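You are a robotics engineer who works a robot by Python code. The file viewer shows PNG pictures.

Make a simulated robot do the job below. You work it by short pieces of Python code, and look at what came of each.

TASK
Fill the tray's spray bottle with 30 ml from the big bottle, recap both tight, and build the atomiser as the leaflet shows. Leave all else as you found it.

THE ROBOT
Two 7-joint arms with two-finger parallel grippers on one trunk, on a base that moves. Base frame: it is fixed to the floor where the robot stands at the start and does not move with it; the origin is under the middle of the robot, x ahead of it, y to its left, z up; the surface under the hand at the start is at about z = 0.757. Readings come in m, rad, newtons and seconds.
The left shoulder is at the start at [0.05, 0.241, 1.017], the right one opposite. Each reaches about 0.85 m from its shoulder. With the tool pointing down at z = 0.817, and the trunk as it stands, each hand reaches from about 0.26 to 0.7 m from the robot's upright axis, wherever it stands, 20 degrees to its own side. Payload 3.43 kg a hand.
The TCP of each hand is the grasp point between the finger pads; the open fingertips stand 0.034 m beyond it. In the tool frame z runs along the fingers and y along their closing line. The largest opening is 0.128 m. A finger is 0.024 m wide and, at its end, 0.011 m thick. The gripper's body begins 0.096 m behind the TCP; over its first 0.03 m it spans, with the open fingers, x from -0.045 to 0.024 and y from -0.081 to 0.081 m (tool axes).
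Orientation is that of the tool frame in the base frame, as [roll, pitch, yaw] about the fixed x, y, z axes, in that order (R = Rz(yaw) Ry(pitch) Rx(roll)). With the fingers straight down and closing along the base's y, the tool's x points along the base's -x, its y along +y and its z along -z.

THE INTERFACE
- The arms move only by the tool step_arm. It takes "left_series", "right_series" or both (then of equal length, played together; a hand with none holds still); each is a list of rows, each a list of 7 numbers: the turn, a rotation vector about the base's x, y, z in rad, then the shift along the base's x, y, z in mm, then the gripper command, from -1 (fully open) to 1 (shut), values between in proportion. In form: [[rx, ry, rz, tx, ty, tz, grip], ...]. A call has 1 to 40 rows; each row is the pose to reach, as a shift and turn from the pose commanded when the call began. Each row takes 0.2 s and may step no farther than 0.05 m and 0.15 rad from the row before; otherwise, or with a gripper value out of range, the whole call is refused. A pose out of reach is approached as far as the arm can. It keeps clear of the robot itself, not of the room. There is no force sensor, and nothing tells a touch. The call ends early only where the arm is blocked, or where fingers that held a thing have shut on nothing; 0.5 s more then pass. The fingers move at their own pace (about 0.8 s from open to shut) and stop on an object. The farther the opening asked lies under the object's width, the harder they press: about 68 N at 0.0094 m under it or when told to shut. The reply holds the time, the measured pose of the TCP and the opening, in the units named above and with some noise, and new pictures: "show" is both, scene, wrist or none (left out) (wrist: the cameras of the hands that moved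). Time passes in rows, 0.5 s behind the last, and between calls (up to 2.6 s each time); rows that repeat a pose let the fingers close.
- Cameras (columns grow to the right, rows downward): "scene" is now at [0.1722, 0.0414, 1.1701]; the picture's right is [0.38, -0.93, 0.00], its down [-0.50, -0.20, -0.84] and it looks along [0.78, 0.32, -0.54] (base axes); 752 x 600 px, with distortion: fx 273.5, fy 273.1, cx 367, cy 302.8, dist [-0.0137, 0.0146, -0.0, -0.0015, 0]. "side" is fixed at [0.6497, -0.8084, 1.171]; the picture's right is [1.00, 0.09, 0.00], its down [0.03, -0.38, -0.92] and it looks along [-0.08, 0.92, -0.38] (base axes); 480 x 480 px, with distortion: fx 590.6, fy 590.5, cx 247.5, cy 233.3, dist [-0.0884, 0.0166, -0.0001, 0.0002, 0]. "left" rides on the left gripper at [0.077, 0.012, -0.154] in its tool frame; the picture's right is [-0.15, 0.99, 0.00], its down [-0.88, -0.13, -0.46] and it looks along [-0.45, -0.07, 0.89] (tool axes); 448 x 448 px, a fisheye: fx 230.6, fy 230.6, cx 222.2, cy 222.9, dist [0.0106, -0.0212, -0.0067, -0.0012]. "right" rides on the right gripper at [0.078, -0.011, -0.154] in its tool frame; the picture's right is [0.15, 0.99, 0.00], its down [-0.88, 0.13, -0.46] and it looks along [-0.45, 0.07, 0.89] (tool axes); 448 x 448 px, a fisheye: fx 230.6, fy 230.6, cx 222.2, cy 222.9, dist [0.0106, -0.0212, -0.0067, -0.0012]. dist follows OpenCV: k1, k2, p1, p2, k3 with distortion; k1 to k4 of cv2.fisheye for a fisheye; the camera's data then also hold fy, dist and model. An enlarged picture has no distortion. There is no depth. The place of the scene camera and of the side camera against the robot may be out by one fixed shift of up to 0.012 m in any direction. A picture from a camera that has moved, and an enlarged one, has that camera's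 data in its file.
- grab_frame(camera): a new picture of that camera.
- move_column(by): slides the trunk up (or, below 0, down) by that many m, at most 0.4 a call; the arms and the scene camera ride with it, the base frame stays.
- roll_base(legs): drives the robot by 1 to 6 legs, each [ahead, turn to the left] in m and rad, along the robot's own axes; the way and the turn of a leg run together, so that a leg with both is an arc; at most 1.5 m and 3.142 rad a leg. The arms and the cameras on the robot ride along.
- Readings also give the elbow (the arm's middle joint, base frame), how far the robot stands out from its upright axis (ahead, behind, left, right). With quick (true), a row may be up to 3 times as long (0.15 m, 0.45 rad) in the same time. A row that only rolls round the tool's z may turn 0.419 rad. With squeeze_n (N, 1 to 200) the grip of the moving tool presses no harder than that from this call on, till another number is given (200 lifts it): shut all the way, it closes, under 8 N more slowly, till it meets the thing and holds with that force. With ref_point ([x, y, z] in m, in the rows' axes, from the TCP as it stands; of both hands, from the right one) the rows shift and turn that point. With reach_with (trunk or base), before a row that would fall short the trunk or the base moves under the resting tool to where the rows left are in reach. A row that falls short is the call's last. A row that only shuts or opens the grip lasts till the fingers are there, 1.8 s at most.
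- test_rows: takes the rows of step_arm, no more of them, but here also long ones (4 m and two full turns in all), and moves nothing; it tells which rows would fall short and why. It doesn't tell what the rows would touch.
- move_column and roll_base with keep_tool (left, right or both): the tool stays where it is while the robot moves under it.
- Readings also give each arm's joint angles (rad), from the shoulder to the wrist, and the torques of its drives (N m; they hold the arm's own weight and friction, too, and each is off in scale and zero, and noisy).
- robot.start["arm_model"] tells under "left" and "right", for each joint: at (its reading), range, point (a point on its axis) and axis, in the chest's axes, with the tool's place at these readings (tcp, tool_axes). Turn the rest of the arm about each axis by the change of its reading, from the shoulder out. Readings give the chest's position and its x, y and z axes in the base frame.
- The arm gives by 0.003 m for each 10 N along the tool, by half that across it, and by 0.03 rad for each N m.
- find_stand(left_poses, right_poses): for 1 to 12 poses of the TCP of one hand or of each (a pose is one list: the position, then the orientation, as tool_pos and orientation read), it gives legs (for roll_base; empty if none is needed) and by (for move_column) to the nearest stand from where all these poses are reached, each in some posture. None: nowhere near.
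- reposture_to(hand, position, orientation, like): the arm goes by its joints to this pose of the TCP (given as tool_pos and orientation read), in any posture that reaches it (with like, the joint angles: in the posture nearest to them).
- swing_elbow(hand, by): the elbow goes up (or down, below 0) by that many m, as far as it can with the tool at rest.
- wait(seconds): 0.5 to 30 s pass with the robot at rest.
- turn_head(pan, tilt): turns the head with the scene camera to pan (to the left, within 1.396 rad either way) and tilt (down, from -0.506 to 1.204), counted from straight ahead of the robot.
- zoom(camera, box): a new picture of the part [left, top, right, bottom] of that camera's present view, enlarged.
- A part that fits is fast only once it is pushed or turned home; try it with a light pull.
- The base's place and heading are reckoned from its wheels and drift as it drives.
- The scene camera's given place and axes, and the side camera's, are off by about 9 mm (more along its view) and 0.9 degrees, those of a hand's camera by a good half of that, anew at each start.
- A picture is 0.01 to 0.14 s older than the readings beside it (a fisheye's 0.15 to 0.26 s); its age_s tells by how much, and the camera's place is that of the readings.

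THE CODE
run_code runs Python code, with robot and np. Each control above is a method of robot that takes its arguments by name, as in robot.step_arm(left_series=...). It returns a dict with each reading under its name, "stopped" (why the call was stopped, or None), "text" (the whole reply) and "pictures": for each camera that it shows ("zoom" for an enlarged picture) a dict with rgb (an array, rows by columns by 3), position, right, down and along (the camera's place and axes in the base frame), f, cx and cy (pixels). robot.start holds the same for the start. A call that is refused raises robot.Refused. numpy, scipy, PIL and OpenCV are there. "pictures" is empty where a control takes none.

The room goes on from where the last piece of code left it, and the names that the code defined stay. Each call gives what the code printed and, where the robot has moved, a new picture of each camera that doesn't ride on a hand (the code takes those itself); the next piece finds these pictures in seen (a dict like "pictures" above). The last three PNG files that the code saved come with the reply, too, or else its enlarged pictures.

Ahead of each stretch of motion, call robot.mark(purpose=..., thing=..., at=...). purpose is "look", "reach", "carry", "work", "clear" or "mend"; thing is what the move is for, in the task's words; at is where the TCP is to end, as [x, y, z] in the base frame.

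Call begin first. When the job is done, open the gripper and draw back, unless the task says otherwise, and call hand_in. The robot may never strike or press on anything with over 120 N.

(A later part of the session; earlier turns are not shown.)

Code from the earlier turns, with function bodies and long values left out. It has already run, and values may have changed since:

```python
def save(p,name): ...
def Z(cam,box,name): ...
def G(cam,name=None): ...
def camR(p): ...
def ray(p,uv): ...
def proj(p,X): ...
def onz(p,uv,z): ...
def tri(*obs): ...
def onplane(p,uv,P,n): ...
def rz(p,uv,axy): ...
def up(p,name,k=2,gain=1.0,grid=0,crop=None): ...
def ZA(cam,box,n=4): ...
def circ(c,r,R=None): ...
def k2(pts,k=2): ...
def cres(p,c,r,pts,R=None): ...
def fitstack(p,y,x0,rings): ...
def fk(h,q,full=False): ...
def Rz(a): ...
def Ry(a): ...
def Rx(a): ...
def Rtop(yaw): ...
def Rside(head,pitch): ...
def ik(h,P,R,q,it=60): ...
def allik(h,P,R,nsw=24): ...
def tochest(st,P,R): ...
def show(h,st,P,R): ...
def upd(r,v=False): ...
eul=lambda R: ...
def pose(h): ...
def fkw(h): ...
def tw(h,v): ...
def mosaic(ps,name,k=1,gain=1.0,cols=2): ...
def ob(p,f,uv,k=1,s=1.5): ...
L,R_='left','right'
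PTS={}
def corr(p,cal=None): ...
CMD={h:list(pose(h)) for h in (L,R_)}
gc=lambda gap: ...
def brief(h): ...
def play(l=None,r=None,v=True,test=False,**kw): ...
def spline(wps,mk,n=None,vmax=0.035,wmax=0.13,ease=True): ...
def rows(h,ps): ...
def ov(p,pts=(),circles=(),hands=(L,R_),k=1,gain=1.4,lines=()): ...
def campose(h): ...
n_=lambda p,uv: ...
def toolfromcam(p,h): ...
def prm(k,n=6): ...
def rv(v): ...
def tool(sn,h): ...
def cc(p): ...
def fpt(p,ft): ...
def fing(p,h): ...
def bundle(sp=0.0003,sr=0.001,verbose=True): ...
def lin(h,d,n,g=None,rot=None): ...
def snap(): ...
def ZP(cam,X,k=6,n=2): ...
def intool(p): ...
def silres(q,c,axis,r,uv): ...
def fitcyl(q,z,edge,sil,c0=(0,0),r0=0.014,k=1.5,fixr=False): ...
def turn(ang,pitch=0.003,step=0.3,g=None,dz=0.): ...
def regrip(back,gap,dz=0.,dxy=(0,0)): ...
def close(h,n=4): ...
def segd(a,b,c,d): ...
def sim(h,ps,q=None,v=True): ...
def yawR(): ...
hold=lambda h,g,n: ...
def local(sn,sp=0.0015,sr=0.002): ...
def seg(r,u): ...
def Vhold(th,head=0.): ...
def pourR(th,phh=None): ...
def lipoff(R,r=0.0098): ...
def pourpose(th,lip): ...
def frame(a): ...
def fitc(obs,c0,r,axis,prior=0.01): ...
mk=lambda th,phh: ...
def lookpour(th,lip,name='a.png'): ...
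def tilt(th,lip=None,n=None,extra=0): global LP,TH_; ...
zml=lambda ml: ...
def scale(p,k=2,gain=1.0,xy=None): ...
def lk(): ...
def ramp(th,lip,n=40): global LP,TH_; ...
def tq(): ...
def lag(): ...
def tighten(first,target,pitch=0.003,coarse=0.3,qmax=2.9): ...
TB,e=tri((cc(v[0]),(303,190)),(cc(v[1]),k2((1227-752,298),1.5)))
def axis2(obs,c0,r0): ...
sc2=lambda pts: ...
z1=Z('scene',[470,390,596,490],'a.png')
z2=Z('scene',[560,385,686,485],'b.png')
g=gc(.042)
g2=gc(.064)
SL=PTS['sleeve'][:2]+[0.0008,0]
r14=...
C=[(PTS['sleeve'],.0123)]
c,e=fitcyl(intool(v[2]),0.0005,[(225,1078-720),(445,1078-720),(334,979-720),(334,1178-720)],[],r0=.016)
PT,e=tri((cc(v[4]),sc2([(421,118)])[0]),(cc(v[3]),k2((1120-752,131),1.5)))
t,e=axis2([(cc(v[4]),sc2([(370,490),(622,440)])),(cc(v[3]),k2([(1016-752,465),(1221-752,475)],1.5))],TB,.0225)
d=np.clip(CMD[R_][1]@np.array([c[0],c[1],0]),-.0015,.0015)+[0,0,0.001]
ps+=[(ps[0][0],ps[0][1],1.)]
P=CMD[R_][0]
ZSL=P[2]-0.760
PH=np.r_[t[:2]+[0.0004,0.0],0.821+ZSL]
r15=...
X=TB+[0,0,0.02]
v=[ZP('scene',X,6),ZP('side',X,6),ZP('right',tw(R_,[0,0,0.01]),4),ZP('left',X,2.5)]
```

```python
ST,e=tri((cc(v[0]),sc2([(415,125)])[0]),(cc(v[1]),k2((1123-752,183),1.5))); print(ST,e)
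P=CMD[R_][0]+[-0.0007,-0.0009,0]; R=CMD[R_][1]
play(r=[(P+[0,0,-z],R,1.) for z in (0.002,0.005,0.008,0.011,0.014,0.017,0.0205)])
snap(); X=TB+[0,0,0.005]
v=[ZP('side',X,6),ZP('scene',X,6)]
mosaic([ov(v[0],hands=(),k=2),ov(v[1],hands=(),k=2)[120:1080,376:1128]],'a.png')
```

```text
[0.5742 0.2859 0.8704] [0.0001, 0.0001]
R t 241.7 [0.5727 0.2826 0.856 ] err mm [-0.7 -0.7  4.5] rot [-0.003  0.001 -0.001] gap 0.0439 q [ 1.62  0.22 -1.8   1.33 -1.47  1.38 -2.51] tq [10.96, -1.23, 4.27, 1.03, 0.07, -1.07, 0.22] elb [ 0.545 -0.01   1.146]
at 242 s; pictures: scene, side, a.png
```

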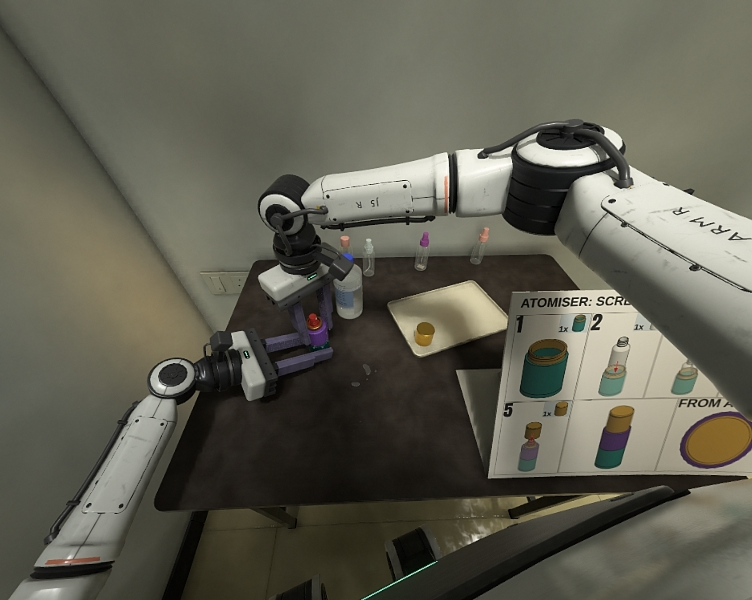

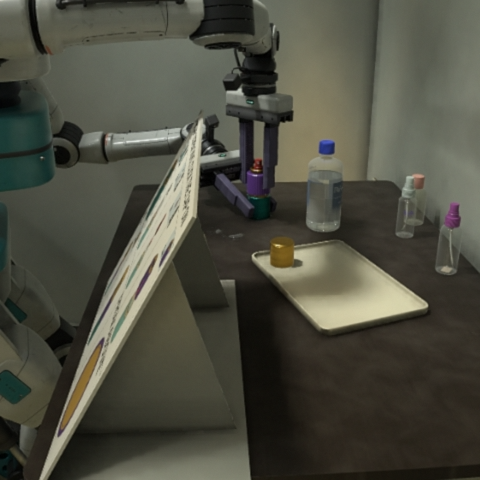

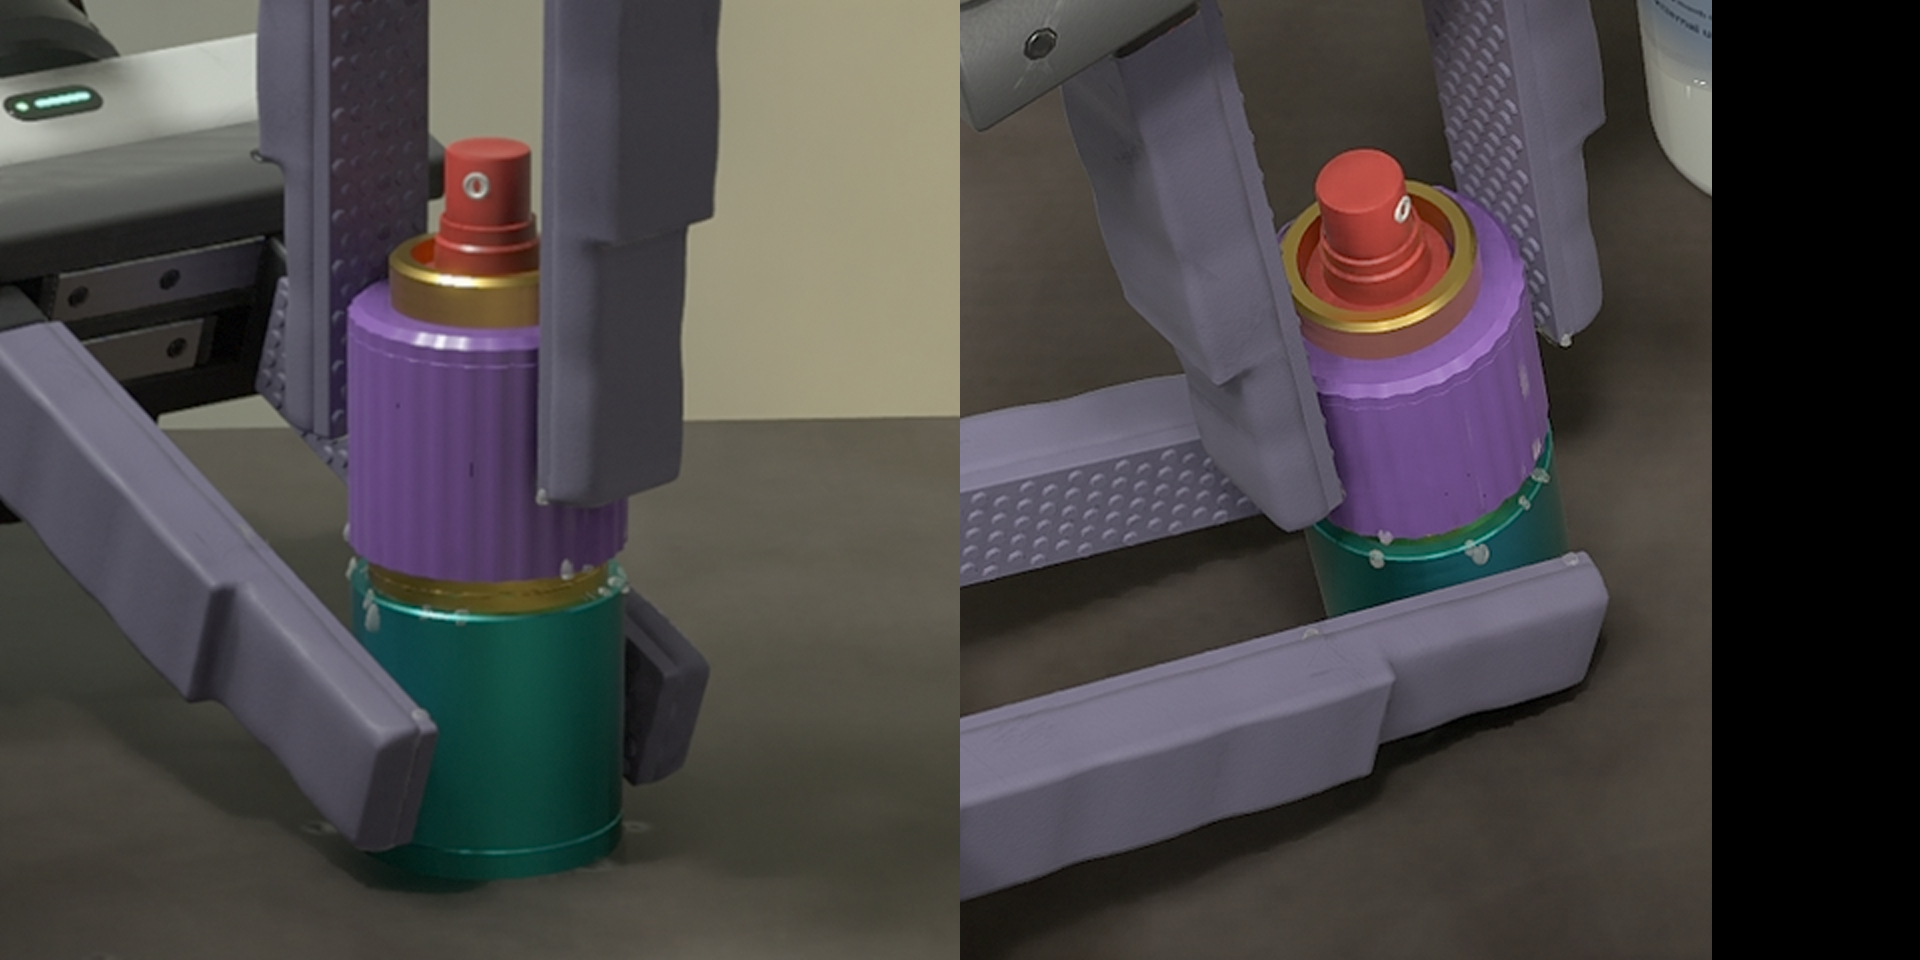

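```python
s1=v[0]
robot.mark(purpose='work',thing="atomiser's sleeve",at=[*CMD[R_][0][:2],0.85])
play(r=turn(-5.3,pitch=0.001))
snap(); s2=ZP('side',X,6)
mosaic([ov(p,hands=(),k=2)[:,200:800] for p in (s1,s2)],'a.png')
```

```text
R t 245.6 [0.5746 0.2828 0.8539] err mm [ 1.2 -0.5  3.2] rot [-0.006 -0.002  0.004] gap 0.0439 q [ 1.79  0.16 -2.07  1.33 -1.23  1.2   2.74] tq [13.06, -0.66, 4.42, -0.57, 0.06, -0.3, 0.19] elb [0.532 0.004 1.197]
at 246 s; pictures: scene, side, a.png
```

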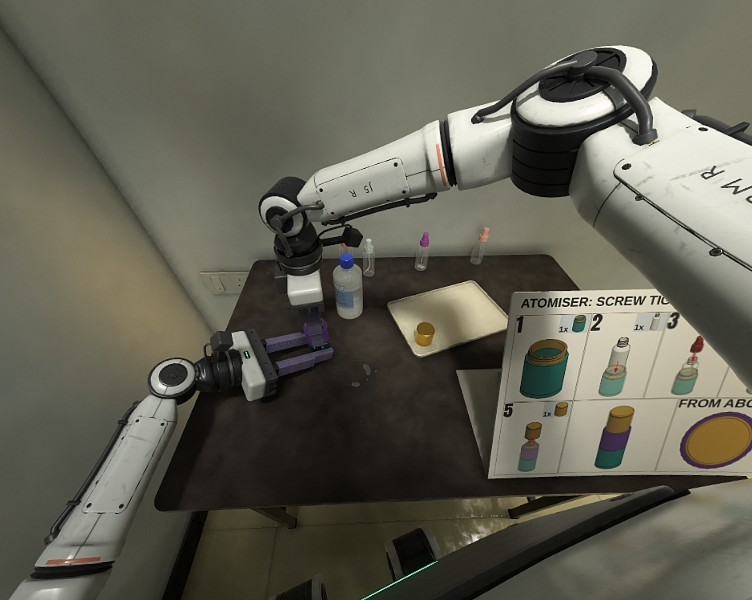

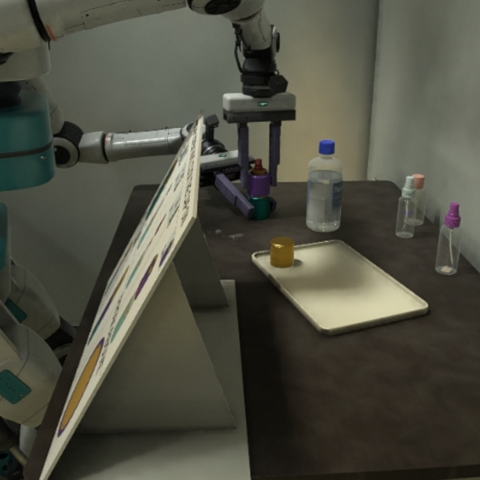

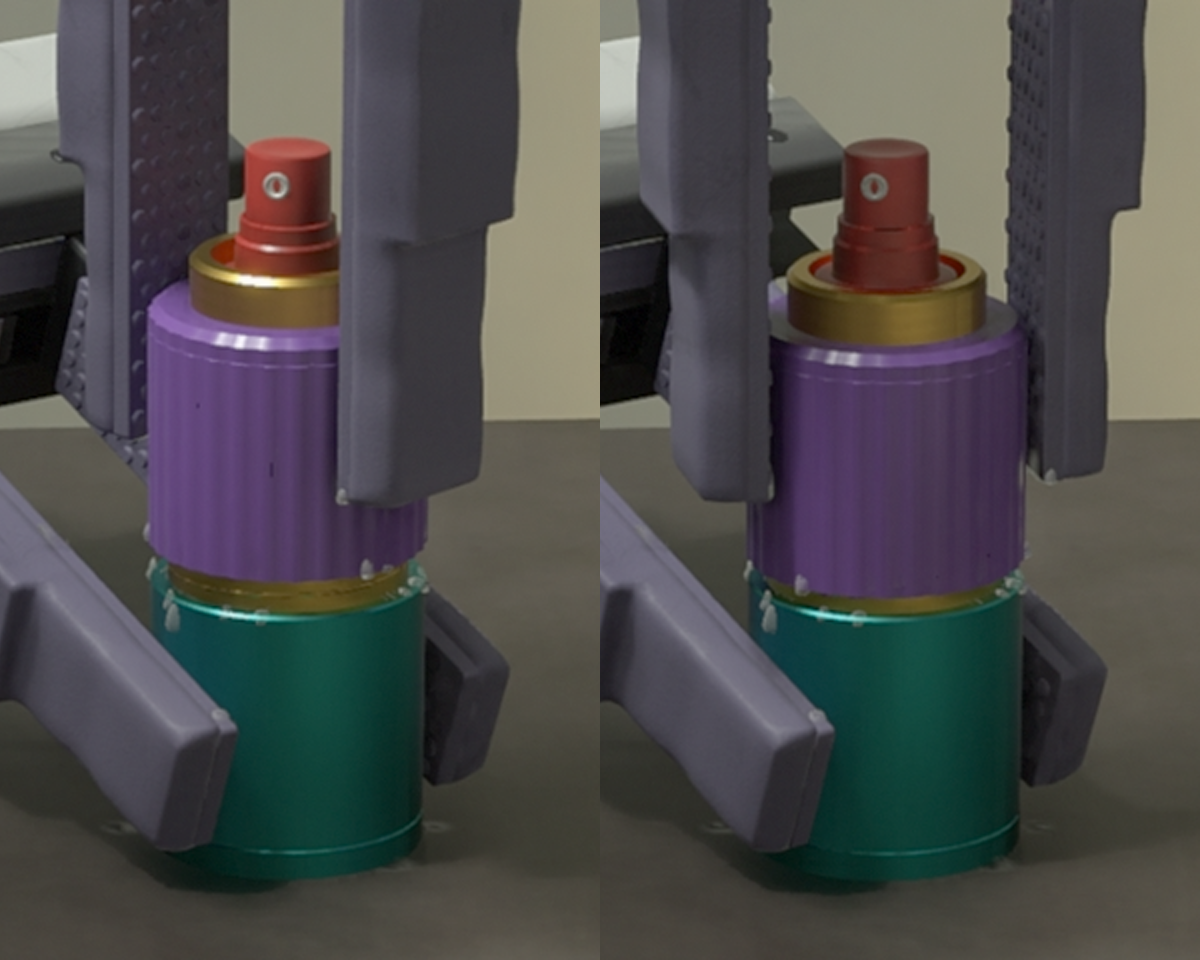

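```python
play(r=regrip(5.45,0.060,dz=0.003))
play(r=close(R_,1))
ok=tighten(3.8,0.5,pitch=0.003,coarse=0.55,qmax=2.8)
snap(); s3=ZP('side',X,6)
mosaic([ov(p,hands=(),k=2)[:,200:800] for p in (s2,s3)],'a.png')
```

```text
R t 249.5 [0.5743 0.2837 0.8532] err mm [ 0.9  0.4 -0.5] rot [-0.     0.005  0.004] gap 0.0605 q [ 1.6   0.23 -1.78  1.33 -1.49  1.39 -2.67] tq [16.12, 0.04, 5.9, -0.16, -0.08, 0.1, 0.22] elb [ 0.544 -0.01   1.144]
R t 250.4 [0.5738 0.2831 0.8539] err mm [ 0.4 -0.2  0.2] rot [-0.002  0.003  0.002] gap 0.0441 q [ 1.6   0.23 -1.78  1.33 -1.49  1.39 -2.66] tq [15.21, -0.88, 6.54, 1.51, 0.5, -0.04, 0.3] elb [ 0.544 -0.01   1.144]
turned 3.8 torque 0.02 lag -0.003 z 0.8526 q7 1.131
turned 4.35 torque -0.08 lag -0.004 z 0.8511 q7 1.681
turned 4.9 torque -0.03 lag -0.005 z 0.8508 q7 2.222
turned 5.45 torque 0.02 lag -0.003 z 0.8506 q7 2.758
turned 5.49 torque 0.03 lag -0.008 z 0.8505 q7 2.801
wrist end
at 257 s; pictures: scene, side, a.png
```

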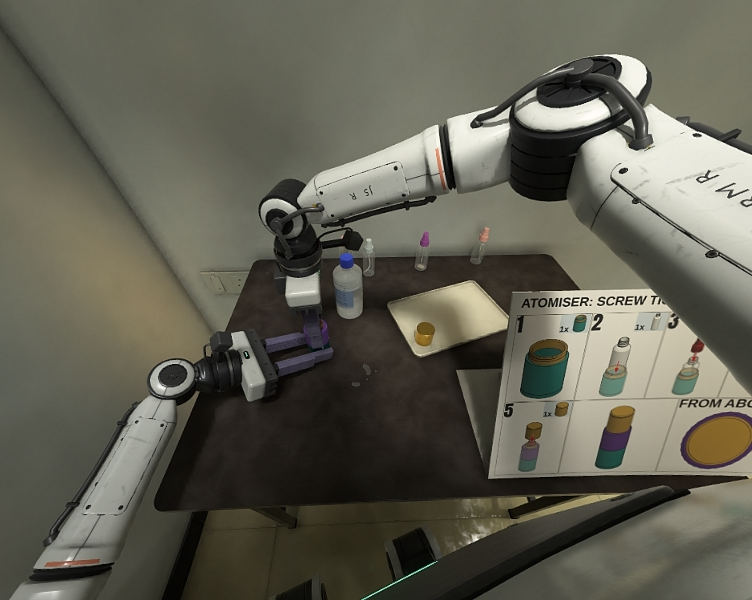

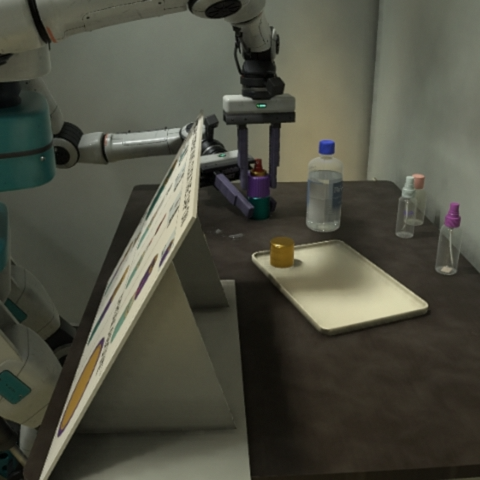

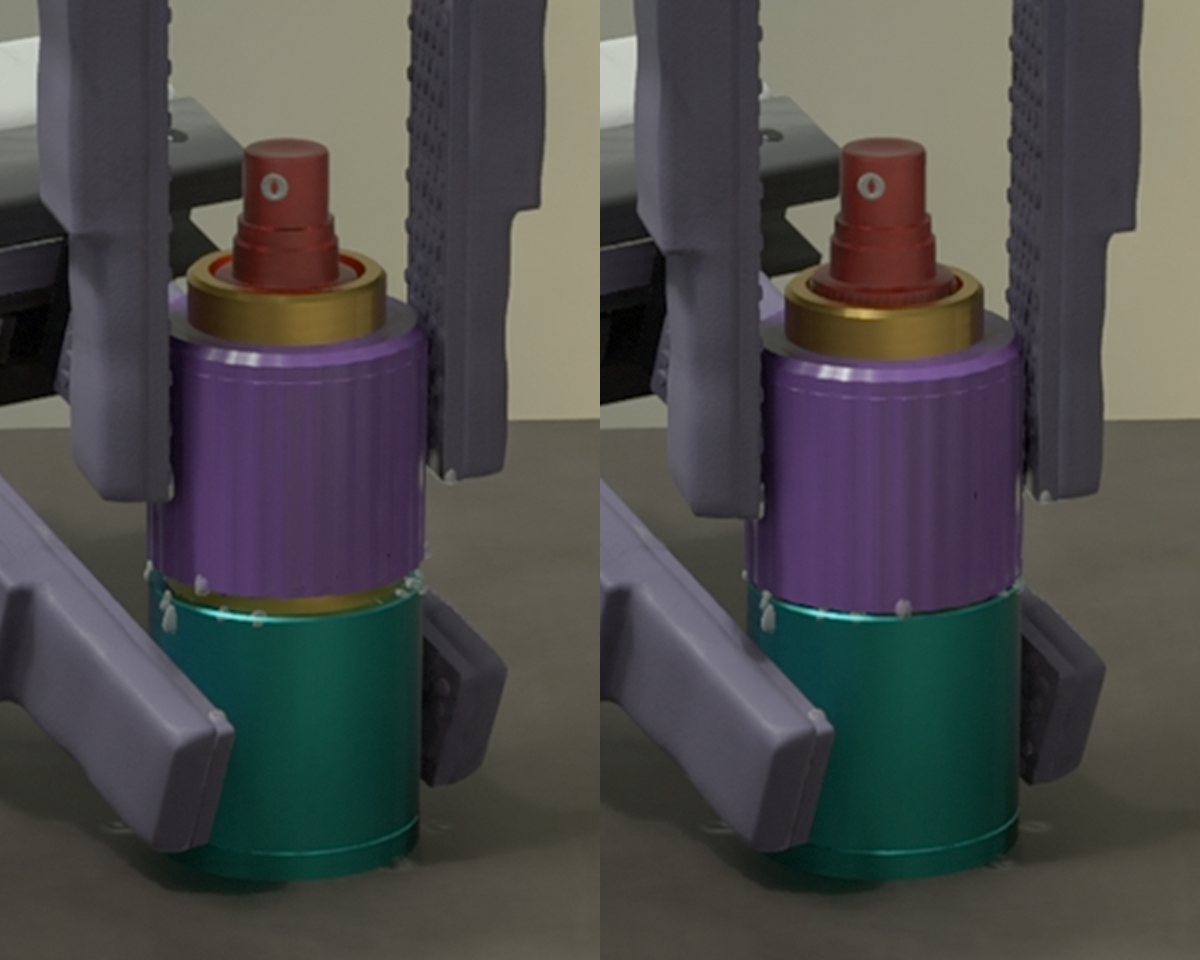

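```python
play(r=regrip(3.0,0.060))
play(r=close(R_,1))
ok=tighten(0.9,0.5,pitch=0.003,coarse=0.35,qmax=2.85)
snap(); s4=ZP('side',X,6)
mosaic([ov(p,hands=(),k=2)[:,200:800] for p in (s3,s4)],'a.png')
```

```text
R t 259.6 [0.572  0.2829 0.8497] err mm [-1.4 -0.4 -1.3] rot [ 0.003 -0.006  0.005] gap 0.0602 q [ 1.66  0.22 -1.87  1.35 -1.43  1.32 -0.17] tq [16.48, 1.17, 5.82, -0.18, -0.2, -0.09, 0.11] elb [ 0.544 -0.009  1.158]
R t 260.5 [0.5735 0.2828 0.8508] err mm [ 0.1 -0.5 -0.2] rot [ 0.003 -0.004  0.003] gap 0.0445 q [ 1.66  0.22 -1.86  1.34 -1.42  1.32 -0.17] tq [15.44, -0.3, 6.35, 0.97, 0.65, 0.11, 0.16] elb [ 0.544 -0.009  1.158]
turned 0.9 torque -0.05 lag 0.001 z 0.8495 q7 0.728
turned 1.25 torque 0.05 lag -0.002 z 0.8494 q7 1.079
turned 1.6 torque 0.21 lag 0.007 z 0.8492 q7 1.41
turned 1.75 torque 0.19 lag 0.006 z 0.8491 q7 1.566
turned 1.9 torque 0.69 lag 0.021 z 0.8504 q7 1.696
at 265 s; pictures: scene, side, a.png
```

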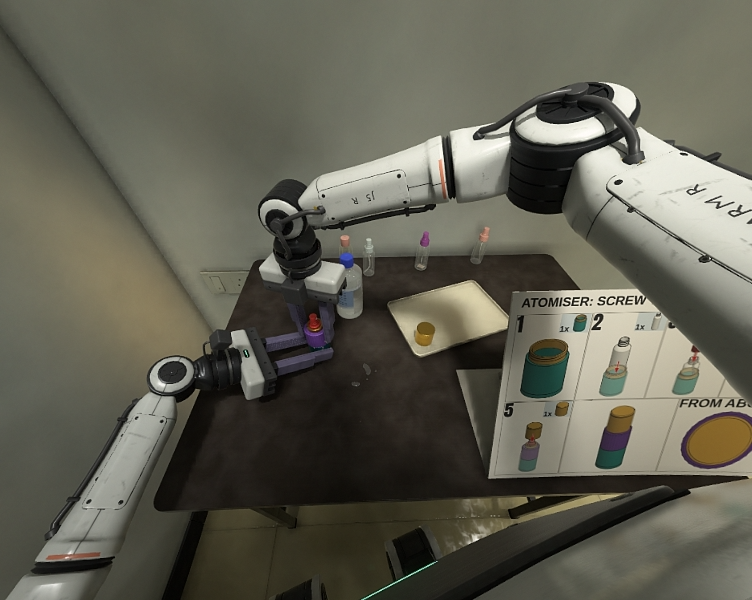

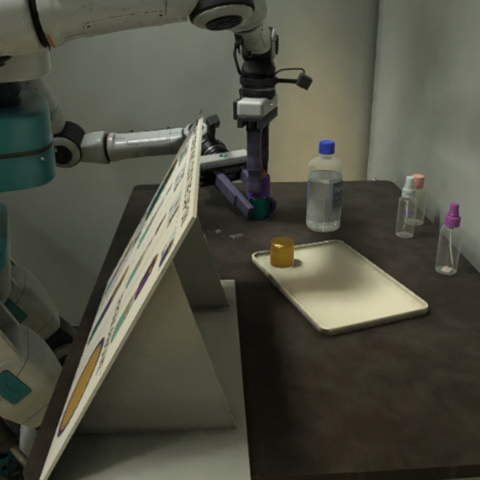

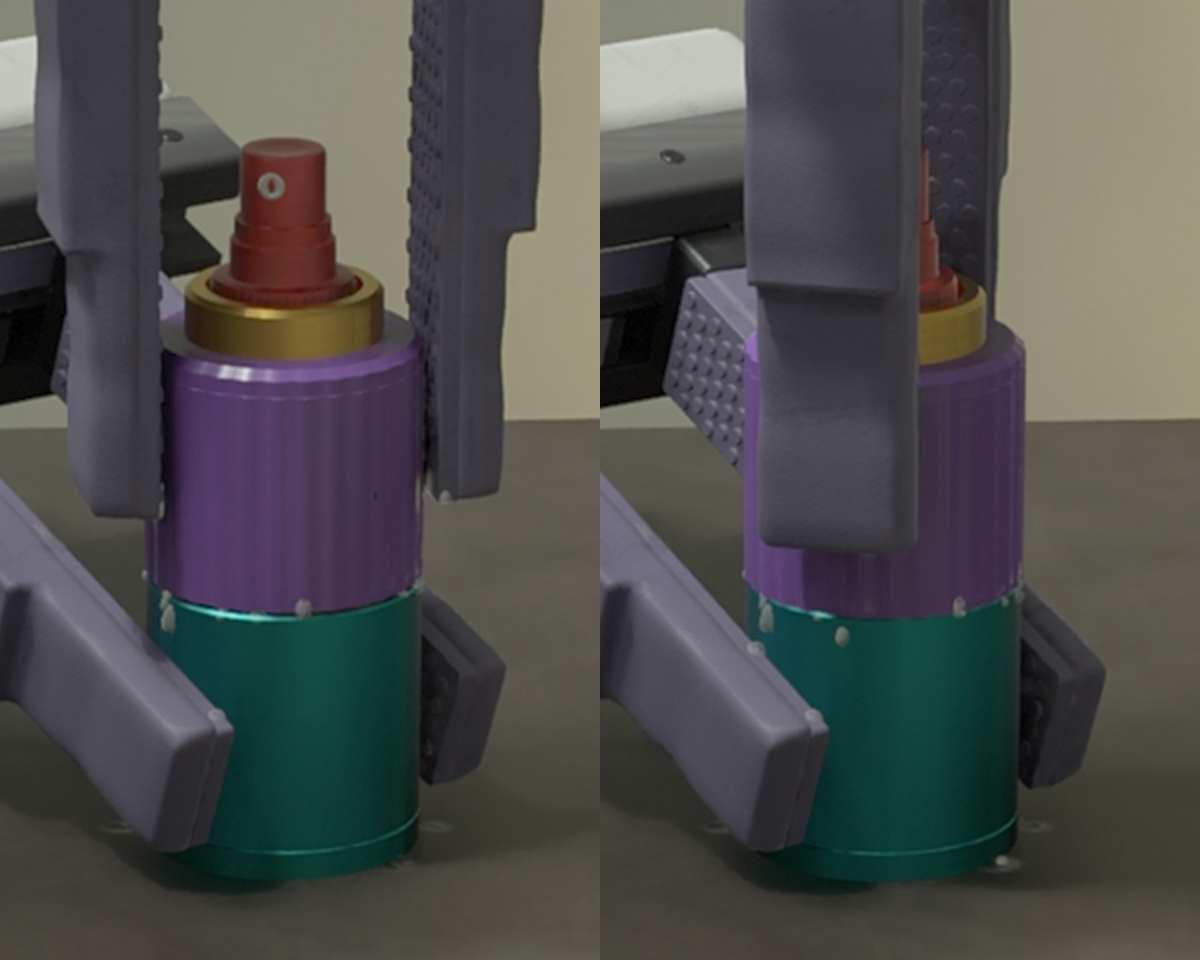

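```python
RW2=CMD[R_][0].copy(); y0=yawR()
P=CMD[R_][0]; g=gc(.062); g2=gc(.056); GO=PTS['gold'][:2]+[0.0008,0]
r16=hold(R_,g,3)+spline([[*P,y0,g],[*P[:2],0.918,y0,g],[0.60,0.185,0.92,-190,g2],[0.626,0.075,0.88,-190,g2],[*GO,0.845,-190,g2],[*GO,0.806,-190,g2]],Rtop,vmax=0.032)
sim(R_,r16)
```

```text
sim [ 1.74  0.84 -2.11  1.74 -1.52  1.15  1.48] elbow [ 0.539 -0.199  1.164] leaflet clearance 0.044 err 0.0
at 265 s; pictures: none, as the robot has not moved
```

```python
robot.mark(purpose='reach',thing="atomiser's cap",at=[*GO,0.806])
play(r=r16)
snap(); X=np.r_[GO,0.785]
v=[ZP(c,X,k) for c,k in (('scene',6),('side',6),('right',3.5))]+[ZP('side',TB+[0,0,0.01],6),ZP('scene',TB+[0,0,0.02],6)]
C=[(PTS['gold'],.0174)]
mosaic([ov(v[0],[],C),ov(v[2],[],C,k=1.5),ov(v[4],hands=(),k=2)[240:960,376:1128],ov(v[3],hands=(),k=1.5)],'a.png')
```

```text
R t 269.2 [0.6277 0.0601 0.8042] err mm [-1.3 -0.4 -1.8] rot [-0.006  0.001  0.004] gap 0.0575 q [ 1.74  0.83 -2.12  1.74 -1.52  1.15  1.49] tq [12.77, -0.36, 5.96, 0.84, -0.24, -0.03, 0.23] elb [ 0.536 -0.195  1.164]
at 269 s; pictures: scene, side, a.png
```

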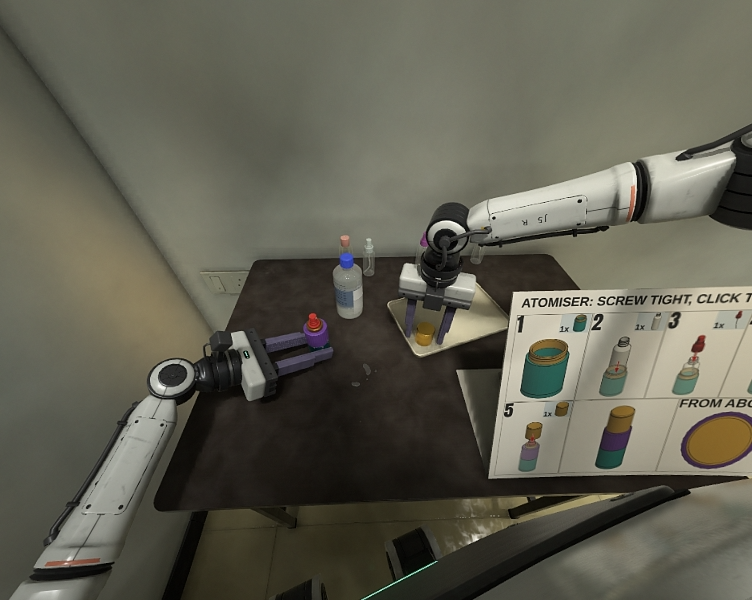

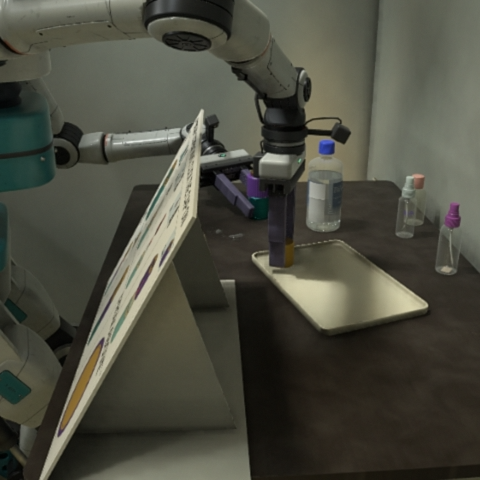

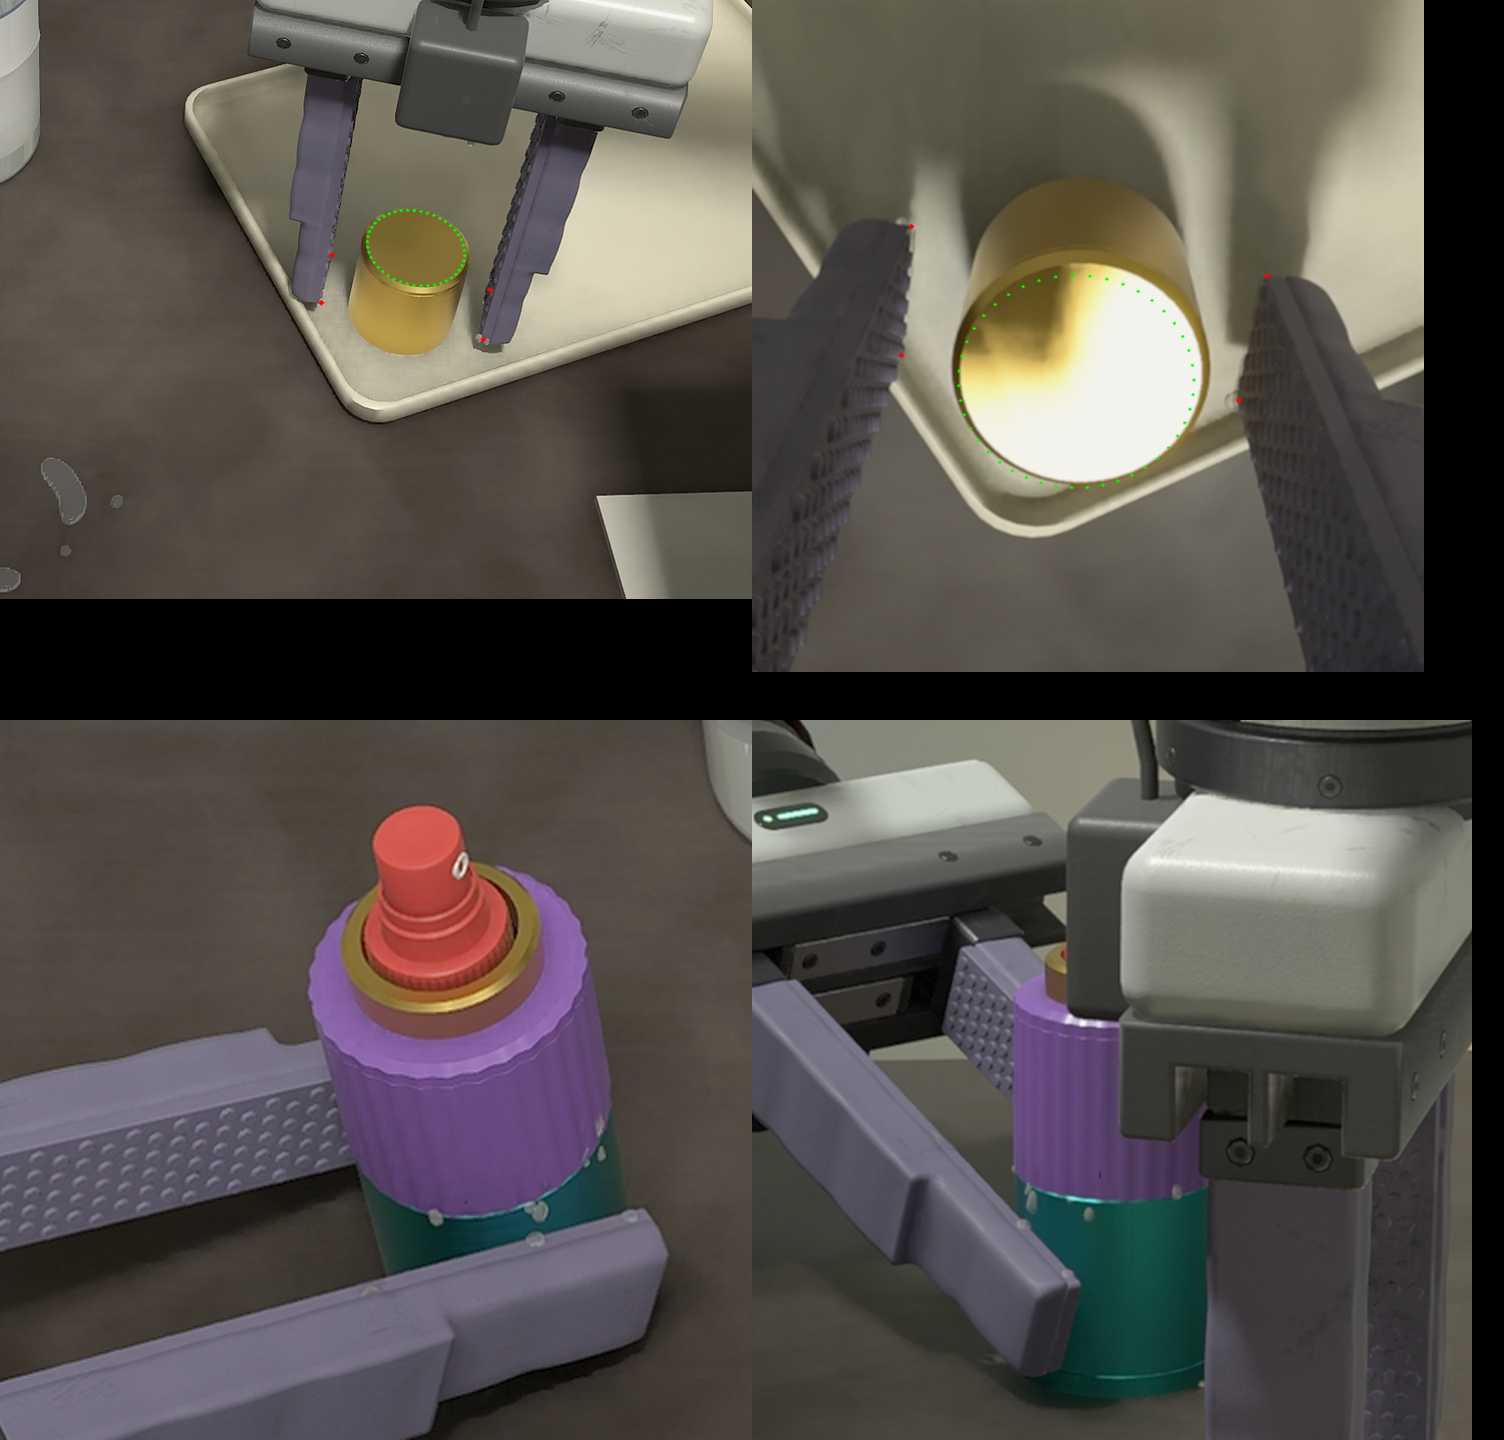

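```python
ps=lin(R_,[0.0007,-0.0002,0.0015],1,gc(.047)); ps+=[(ps[0][0],ps[0][1],1.)]
play(r=ps,squeeze_n=60)
P=CMD[R_][0]; ZG=P[2]-0.7603; PH=np.r_[RW2[:2]+[0,0.0006],0.8525+ZG]
r17=spline([[*P,-190,1],[*P[:2],0.86,-192,1],[0.608,0.14,0.93,-205,1],[0.58,0.255,0.946,-222,1],[*PH[:2],0.932,-225,1],[*PH,-225,1]],Rtop,vmax=0.026)
sim(R_,r17)
robot.mark(purpose='carry',thing="atomiser's cap",at=[*PH[:2],0.839+ZG])
play(r=r17)
snap(); X=TB+[0,0,0.035]
v=[ZP('scene',X,6),ZP('side',X,6),ZP('right',tw(R_,[0,0,0.02]),4),ZP('left',X,3)]
mosaic([ov(v[0],hands=(),k=2)[240:960,376:1128],ov(v[1],k=3)[360:1080,360:1080],ov(v[2],k=1.5),ov(v[3],k=1.5)],'a.png')
```

```text
R t 270.2 [0.6286 0.0609 0.8068] err mm [-1.1  0.6 -0.7] rot [-0.004 -0.001  0.004] gap 0.0376 q [ 1.75  0.83 -2.11  1.74 -1.52  1.15  1.48] tq [13.41, -0.22, 5.54, 0.79, -0.17, 0.09, 0.22] elb [ 0.536 -0.195  1.164]
sim [ 1.83  0.19 -1.97  1.35 -1.23  1.3   2.29] elbow [ 0.535 -0.005  1.209] leaflet clearance 0.054 err 0.0
R t 274.0 [0.5731 0.2842 0.8988] err mm [-0.3  0.3 -0.9] rot [-0.001  0.001  0.001] gap 0.0374 q [ 1.83  0.19 -1.97  1.35 -1.23  1.3   2.28] tq [15.86, 0.87, 5.75, -1.02, -0.14, -0.02, 0.18] elb [ 0.534 -0.004  1.208]
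at 274 s; pictures: scene, side, a.png
```

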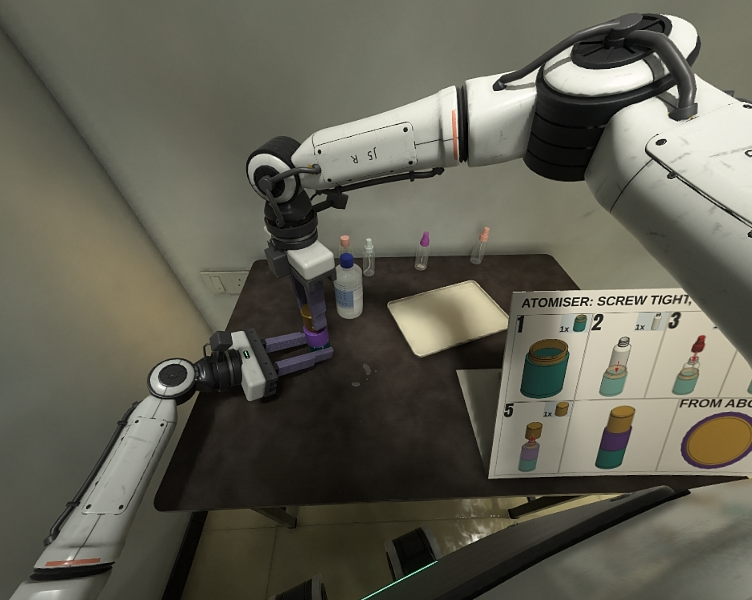

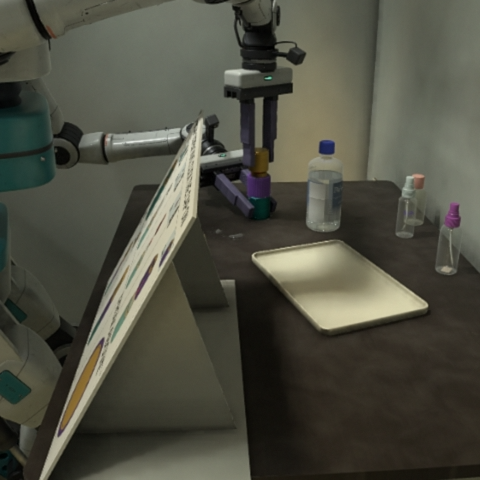

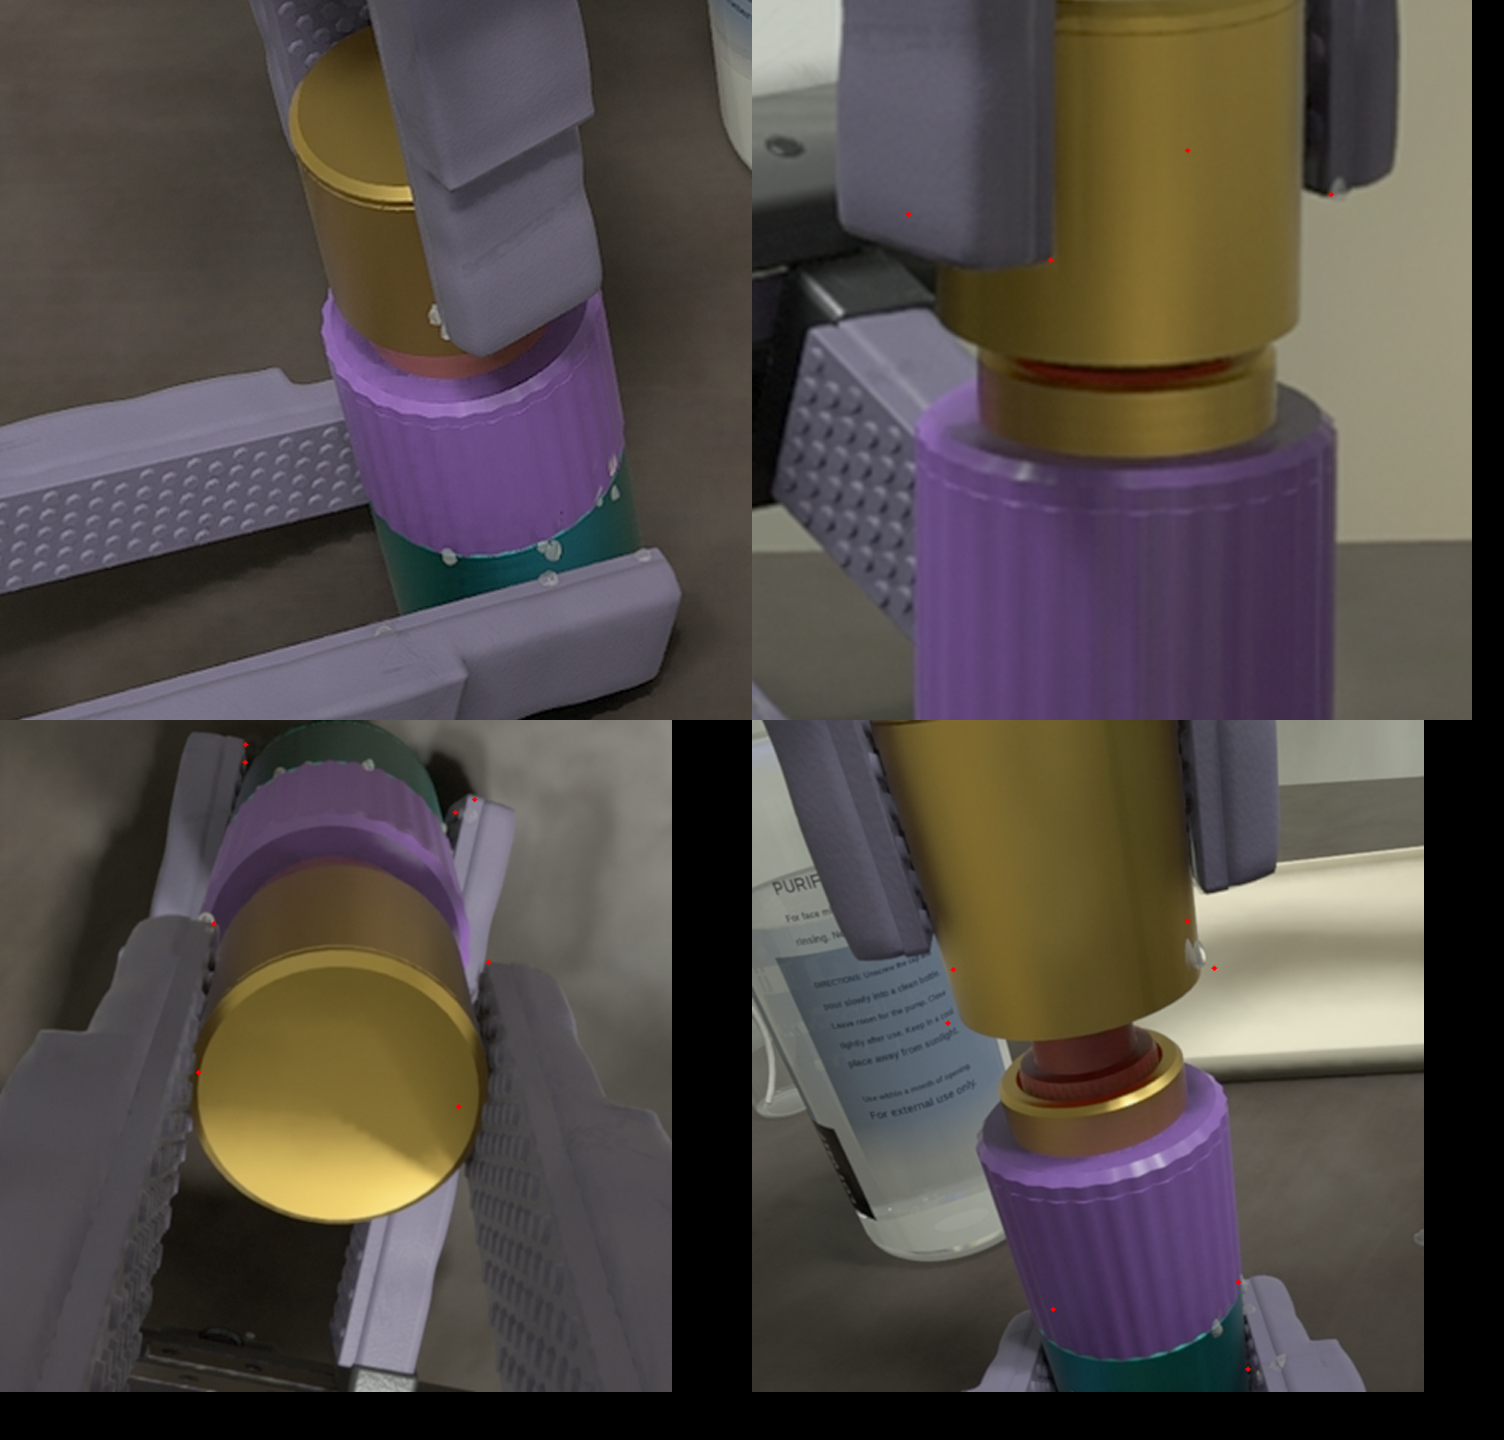

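```python
sd3=lambda pts:k2([(x-752+360,y+360) for x,y in pts],3)
a,e=axis2([(cc(v[0]),sc2([(326,270)])),(cc(v[1]),sd3([(937,295),(1299,300)]))],X,.0192); print(a,e)
b,e=axis2([(cc(v[0]),sc2([(345,410),(614,370)])),(cc(v[1]),sd3([(916,500),(1337,500)]))],X,.0225); print(b,e)
d=b[:2]-a[:2]; print(d); assert np.abs(d).max()<0.002
P=CMD[R_][0]+[d[0],d[1],0]; R=CMD[R_][1]
robot.mark(purpose='work',thing="atomiser's cap",at=[*P[:2],0.839+ZG])
play(r=[(P+[0,0,-z],R,1.) for z in (0.001,0.003,0.006,0.009,0.012,0.015,0.017,0.017)])
snap(); v=[ZP('scene',X,6),ZP('side',X,6)]
mosaic([ov(v[0],hands=(),k=2)[240:960,376:1128],ov(v[1],hands=(),k=3)[360:1080,360:1080]],'a.png')
```

```text
[0.5728 0.284  0.0195] [0. 0. 0.]
[0.5738 0.2842 0.0227] [-0.4 -0.4  0.4  0.4]
[0.001  0.0001]
R t 275.7 [0.5734 0.284  0.8877] err mm [-1. -0.  5.] rot [-0.004  0.001  0.001] gap 0.0374 q [ 1.81  0.18 -1.98  1.33 -1.24  1.29  2.28] tq [11.61, -1.01, 3.35, -0.4, -0.19, -0.79, 0.18] elb [ 0.536 -0.004  1.205]
at 276 s; pictures: scene, side, a.png
```

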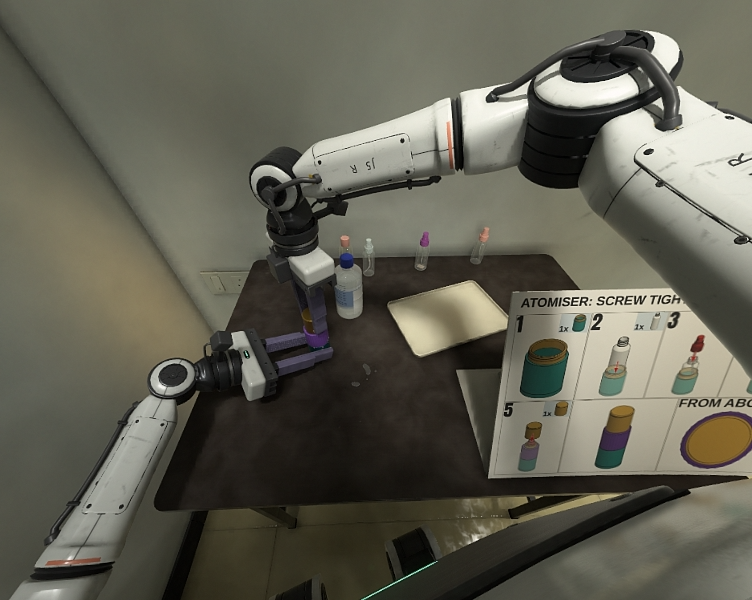

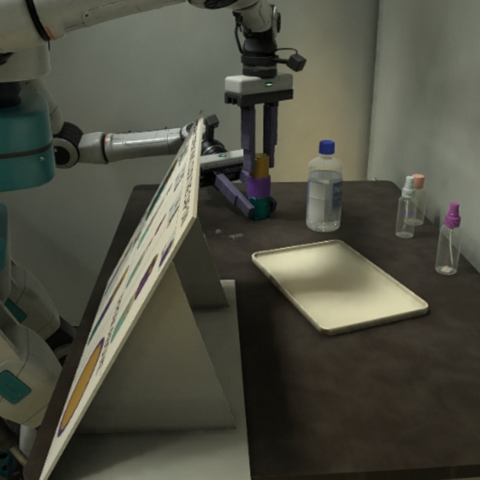

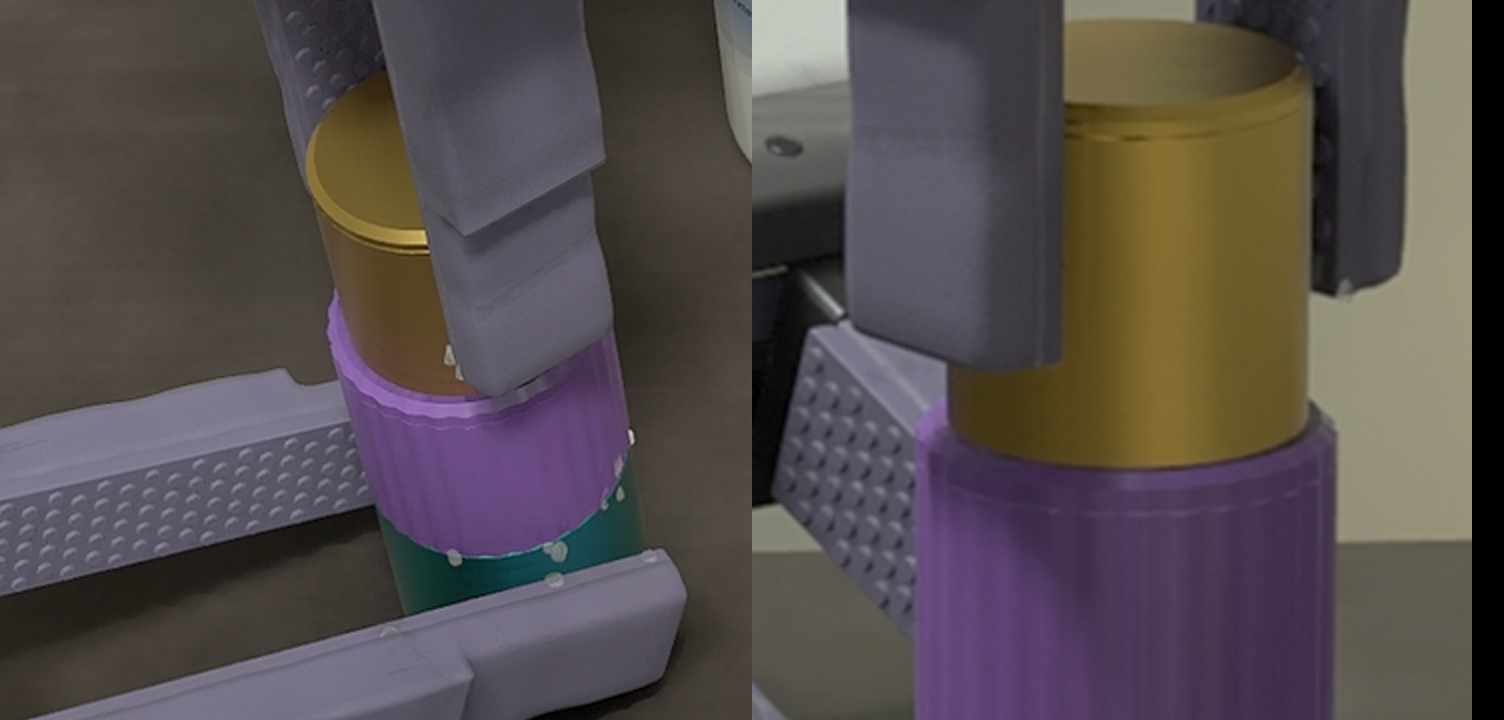

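```python
vp=v
play(r=lin(R_,[0,0,0.0078],4)+lin(R_,[0,0,0.0078],1)); brief(L)
snap(); v=[ZP('scene',X,6),ZP('side',X,6)]
mosaic([ov(vp[1],hands=(),k=3)[360:1080,360:1080],ov(v[1],hands=(),k=3)[360:1080,360:1080]],'a.png')
```

```text
R t 276.8 [0.5737 0.2828 0.8887] err mm [-0.7 -1.2 -1.8] rot [-0.001  0.001  0.001] gap 0.0374 q [ 1.82  0.19 -1.98  1.34 -1.24  1.29  2.28] tq [17.4, 0.26, 6.2, -1.78, -0.01, 0.38, 0.1] elb [ 0.538 -0.004  1.204]
L t 276.8 [0.5635 0.2968 0.7858] err mm [-0.9 -1.4 -0.4] rot [ 0.002 -0.001  0.001] gap 0.0437 q [ 0.34  0.21 -0.42  1.44  1.41 -1.03  1.92] tq [10.52, -0.29, 3.26, 5.92, 0.73, 0.54, 0.02] elb [0.122 0.44  0.854]
at 277 s; pictures: scene, side, a.png
```

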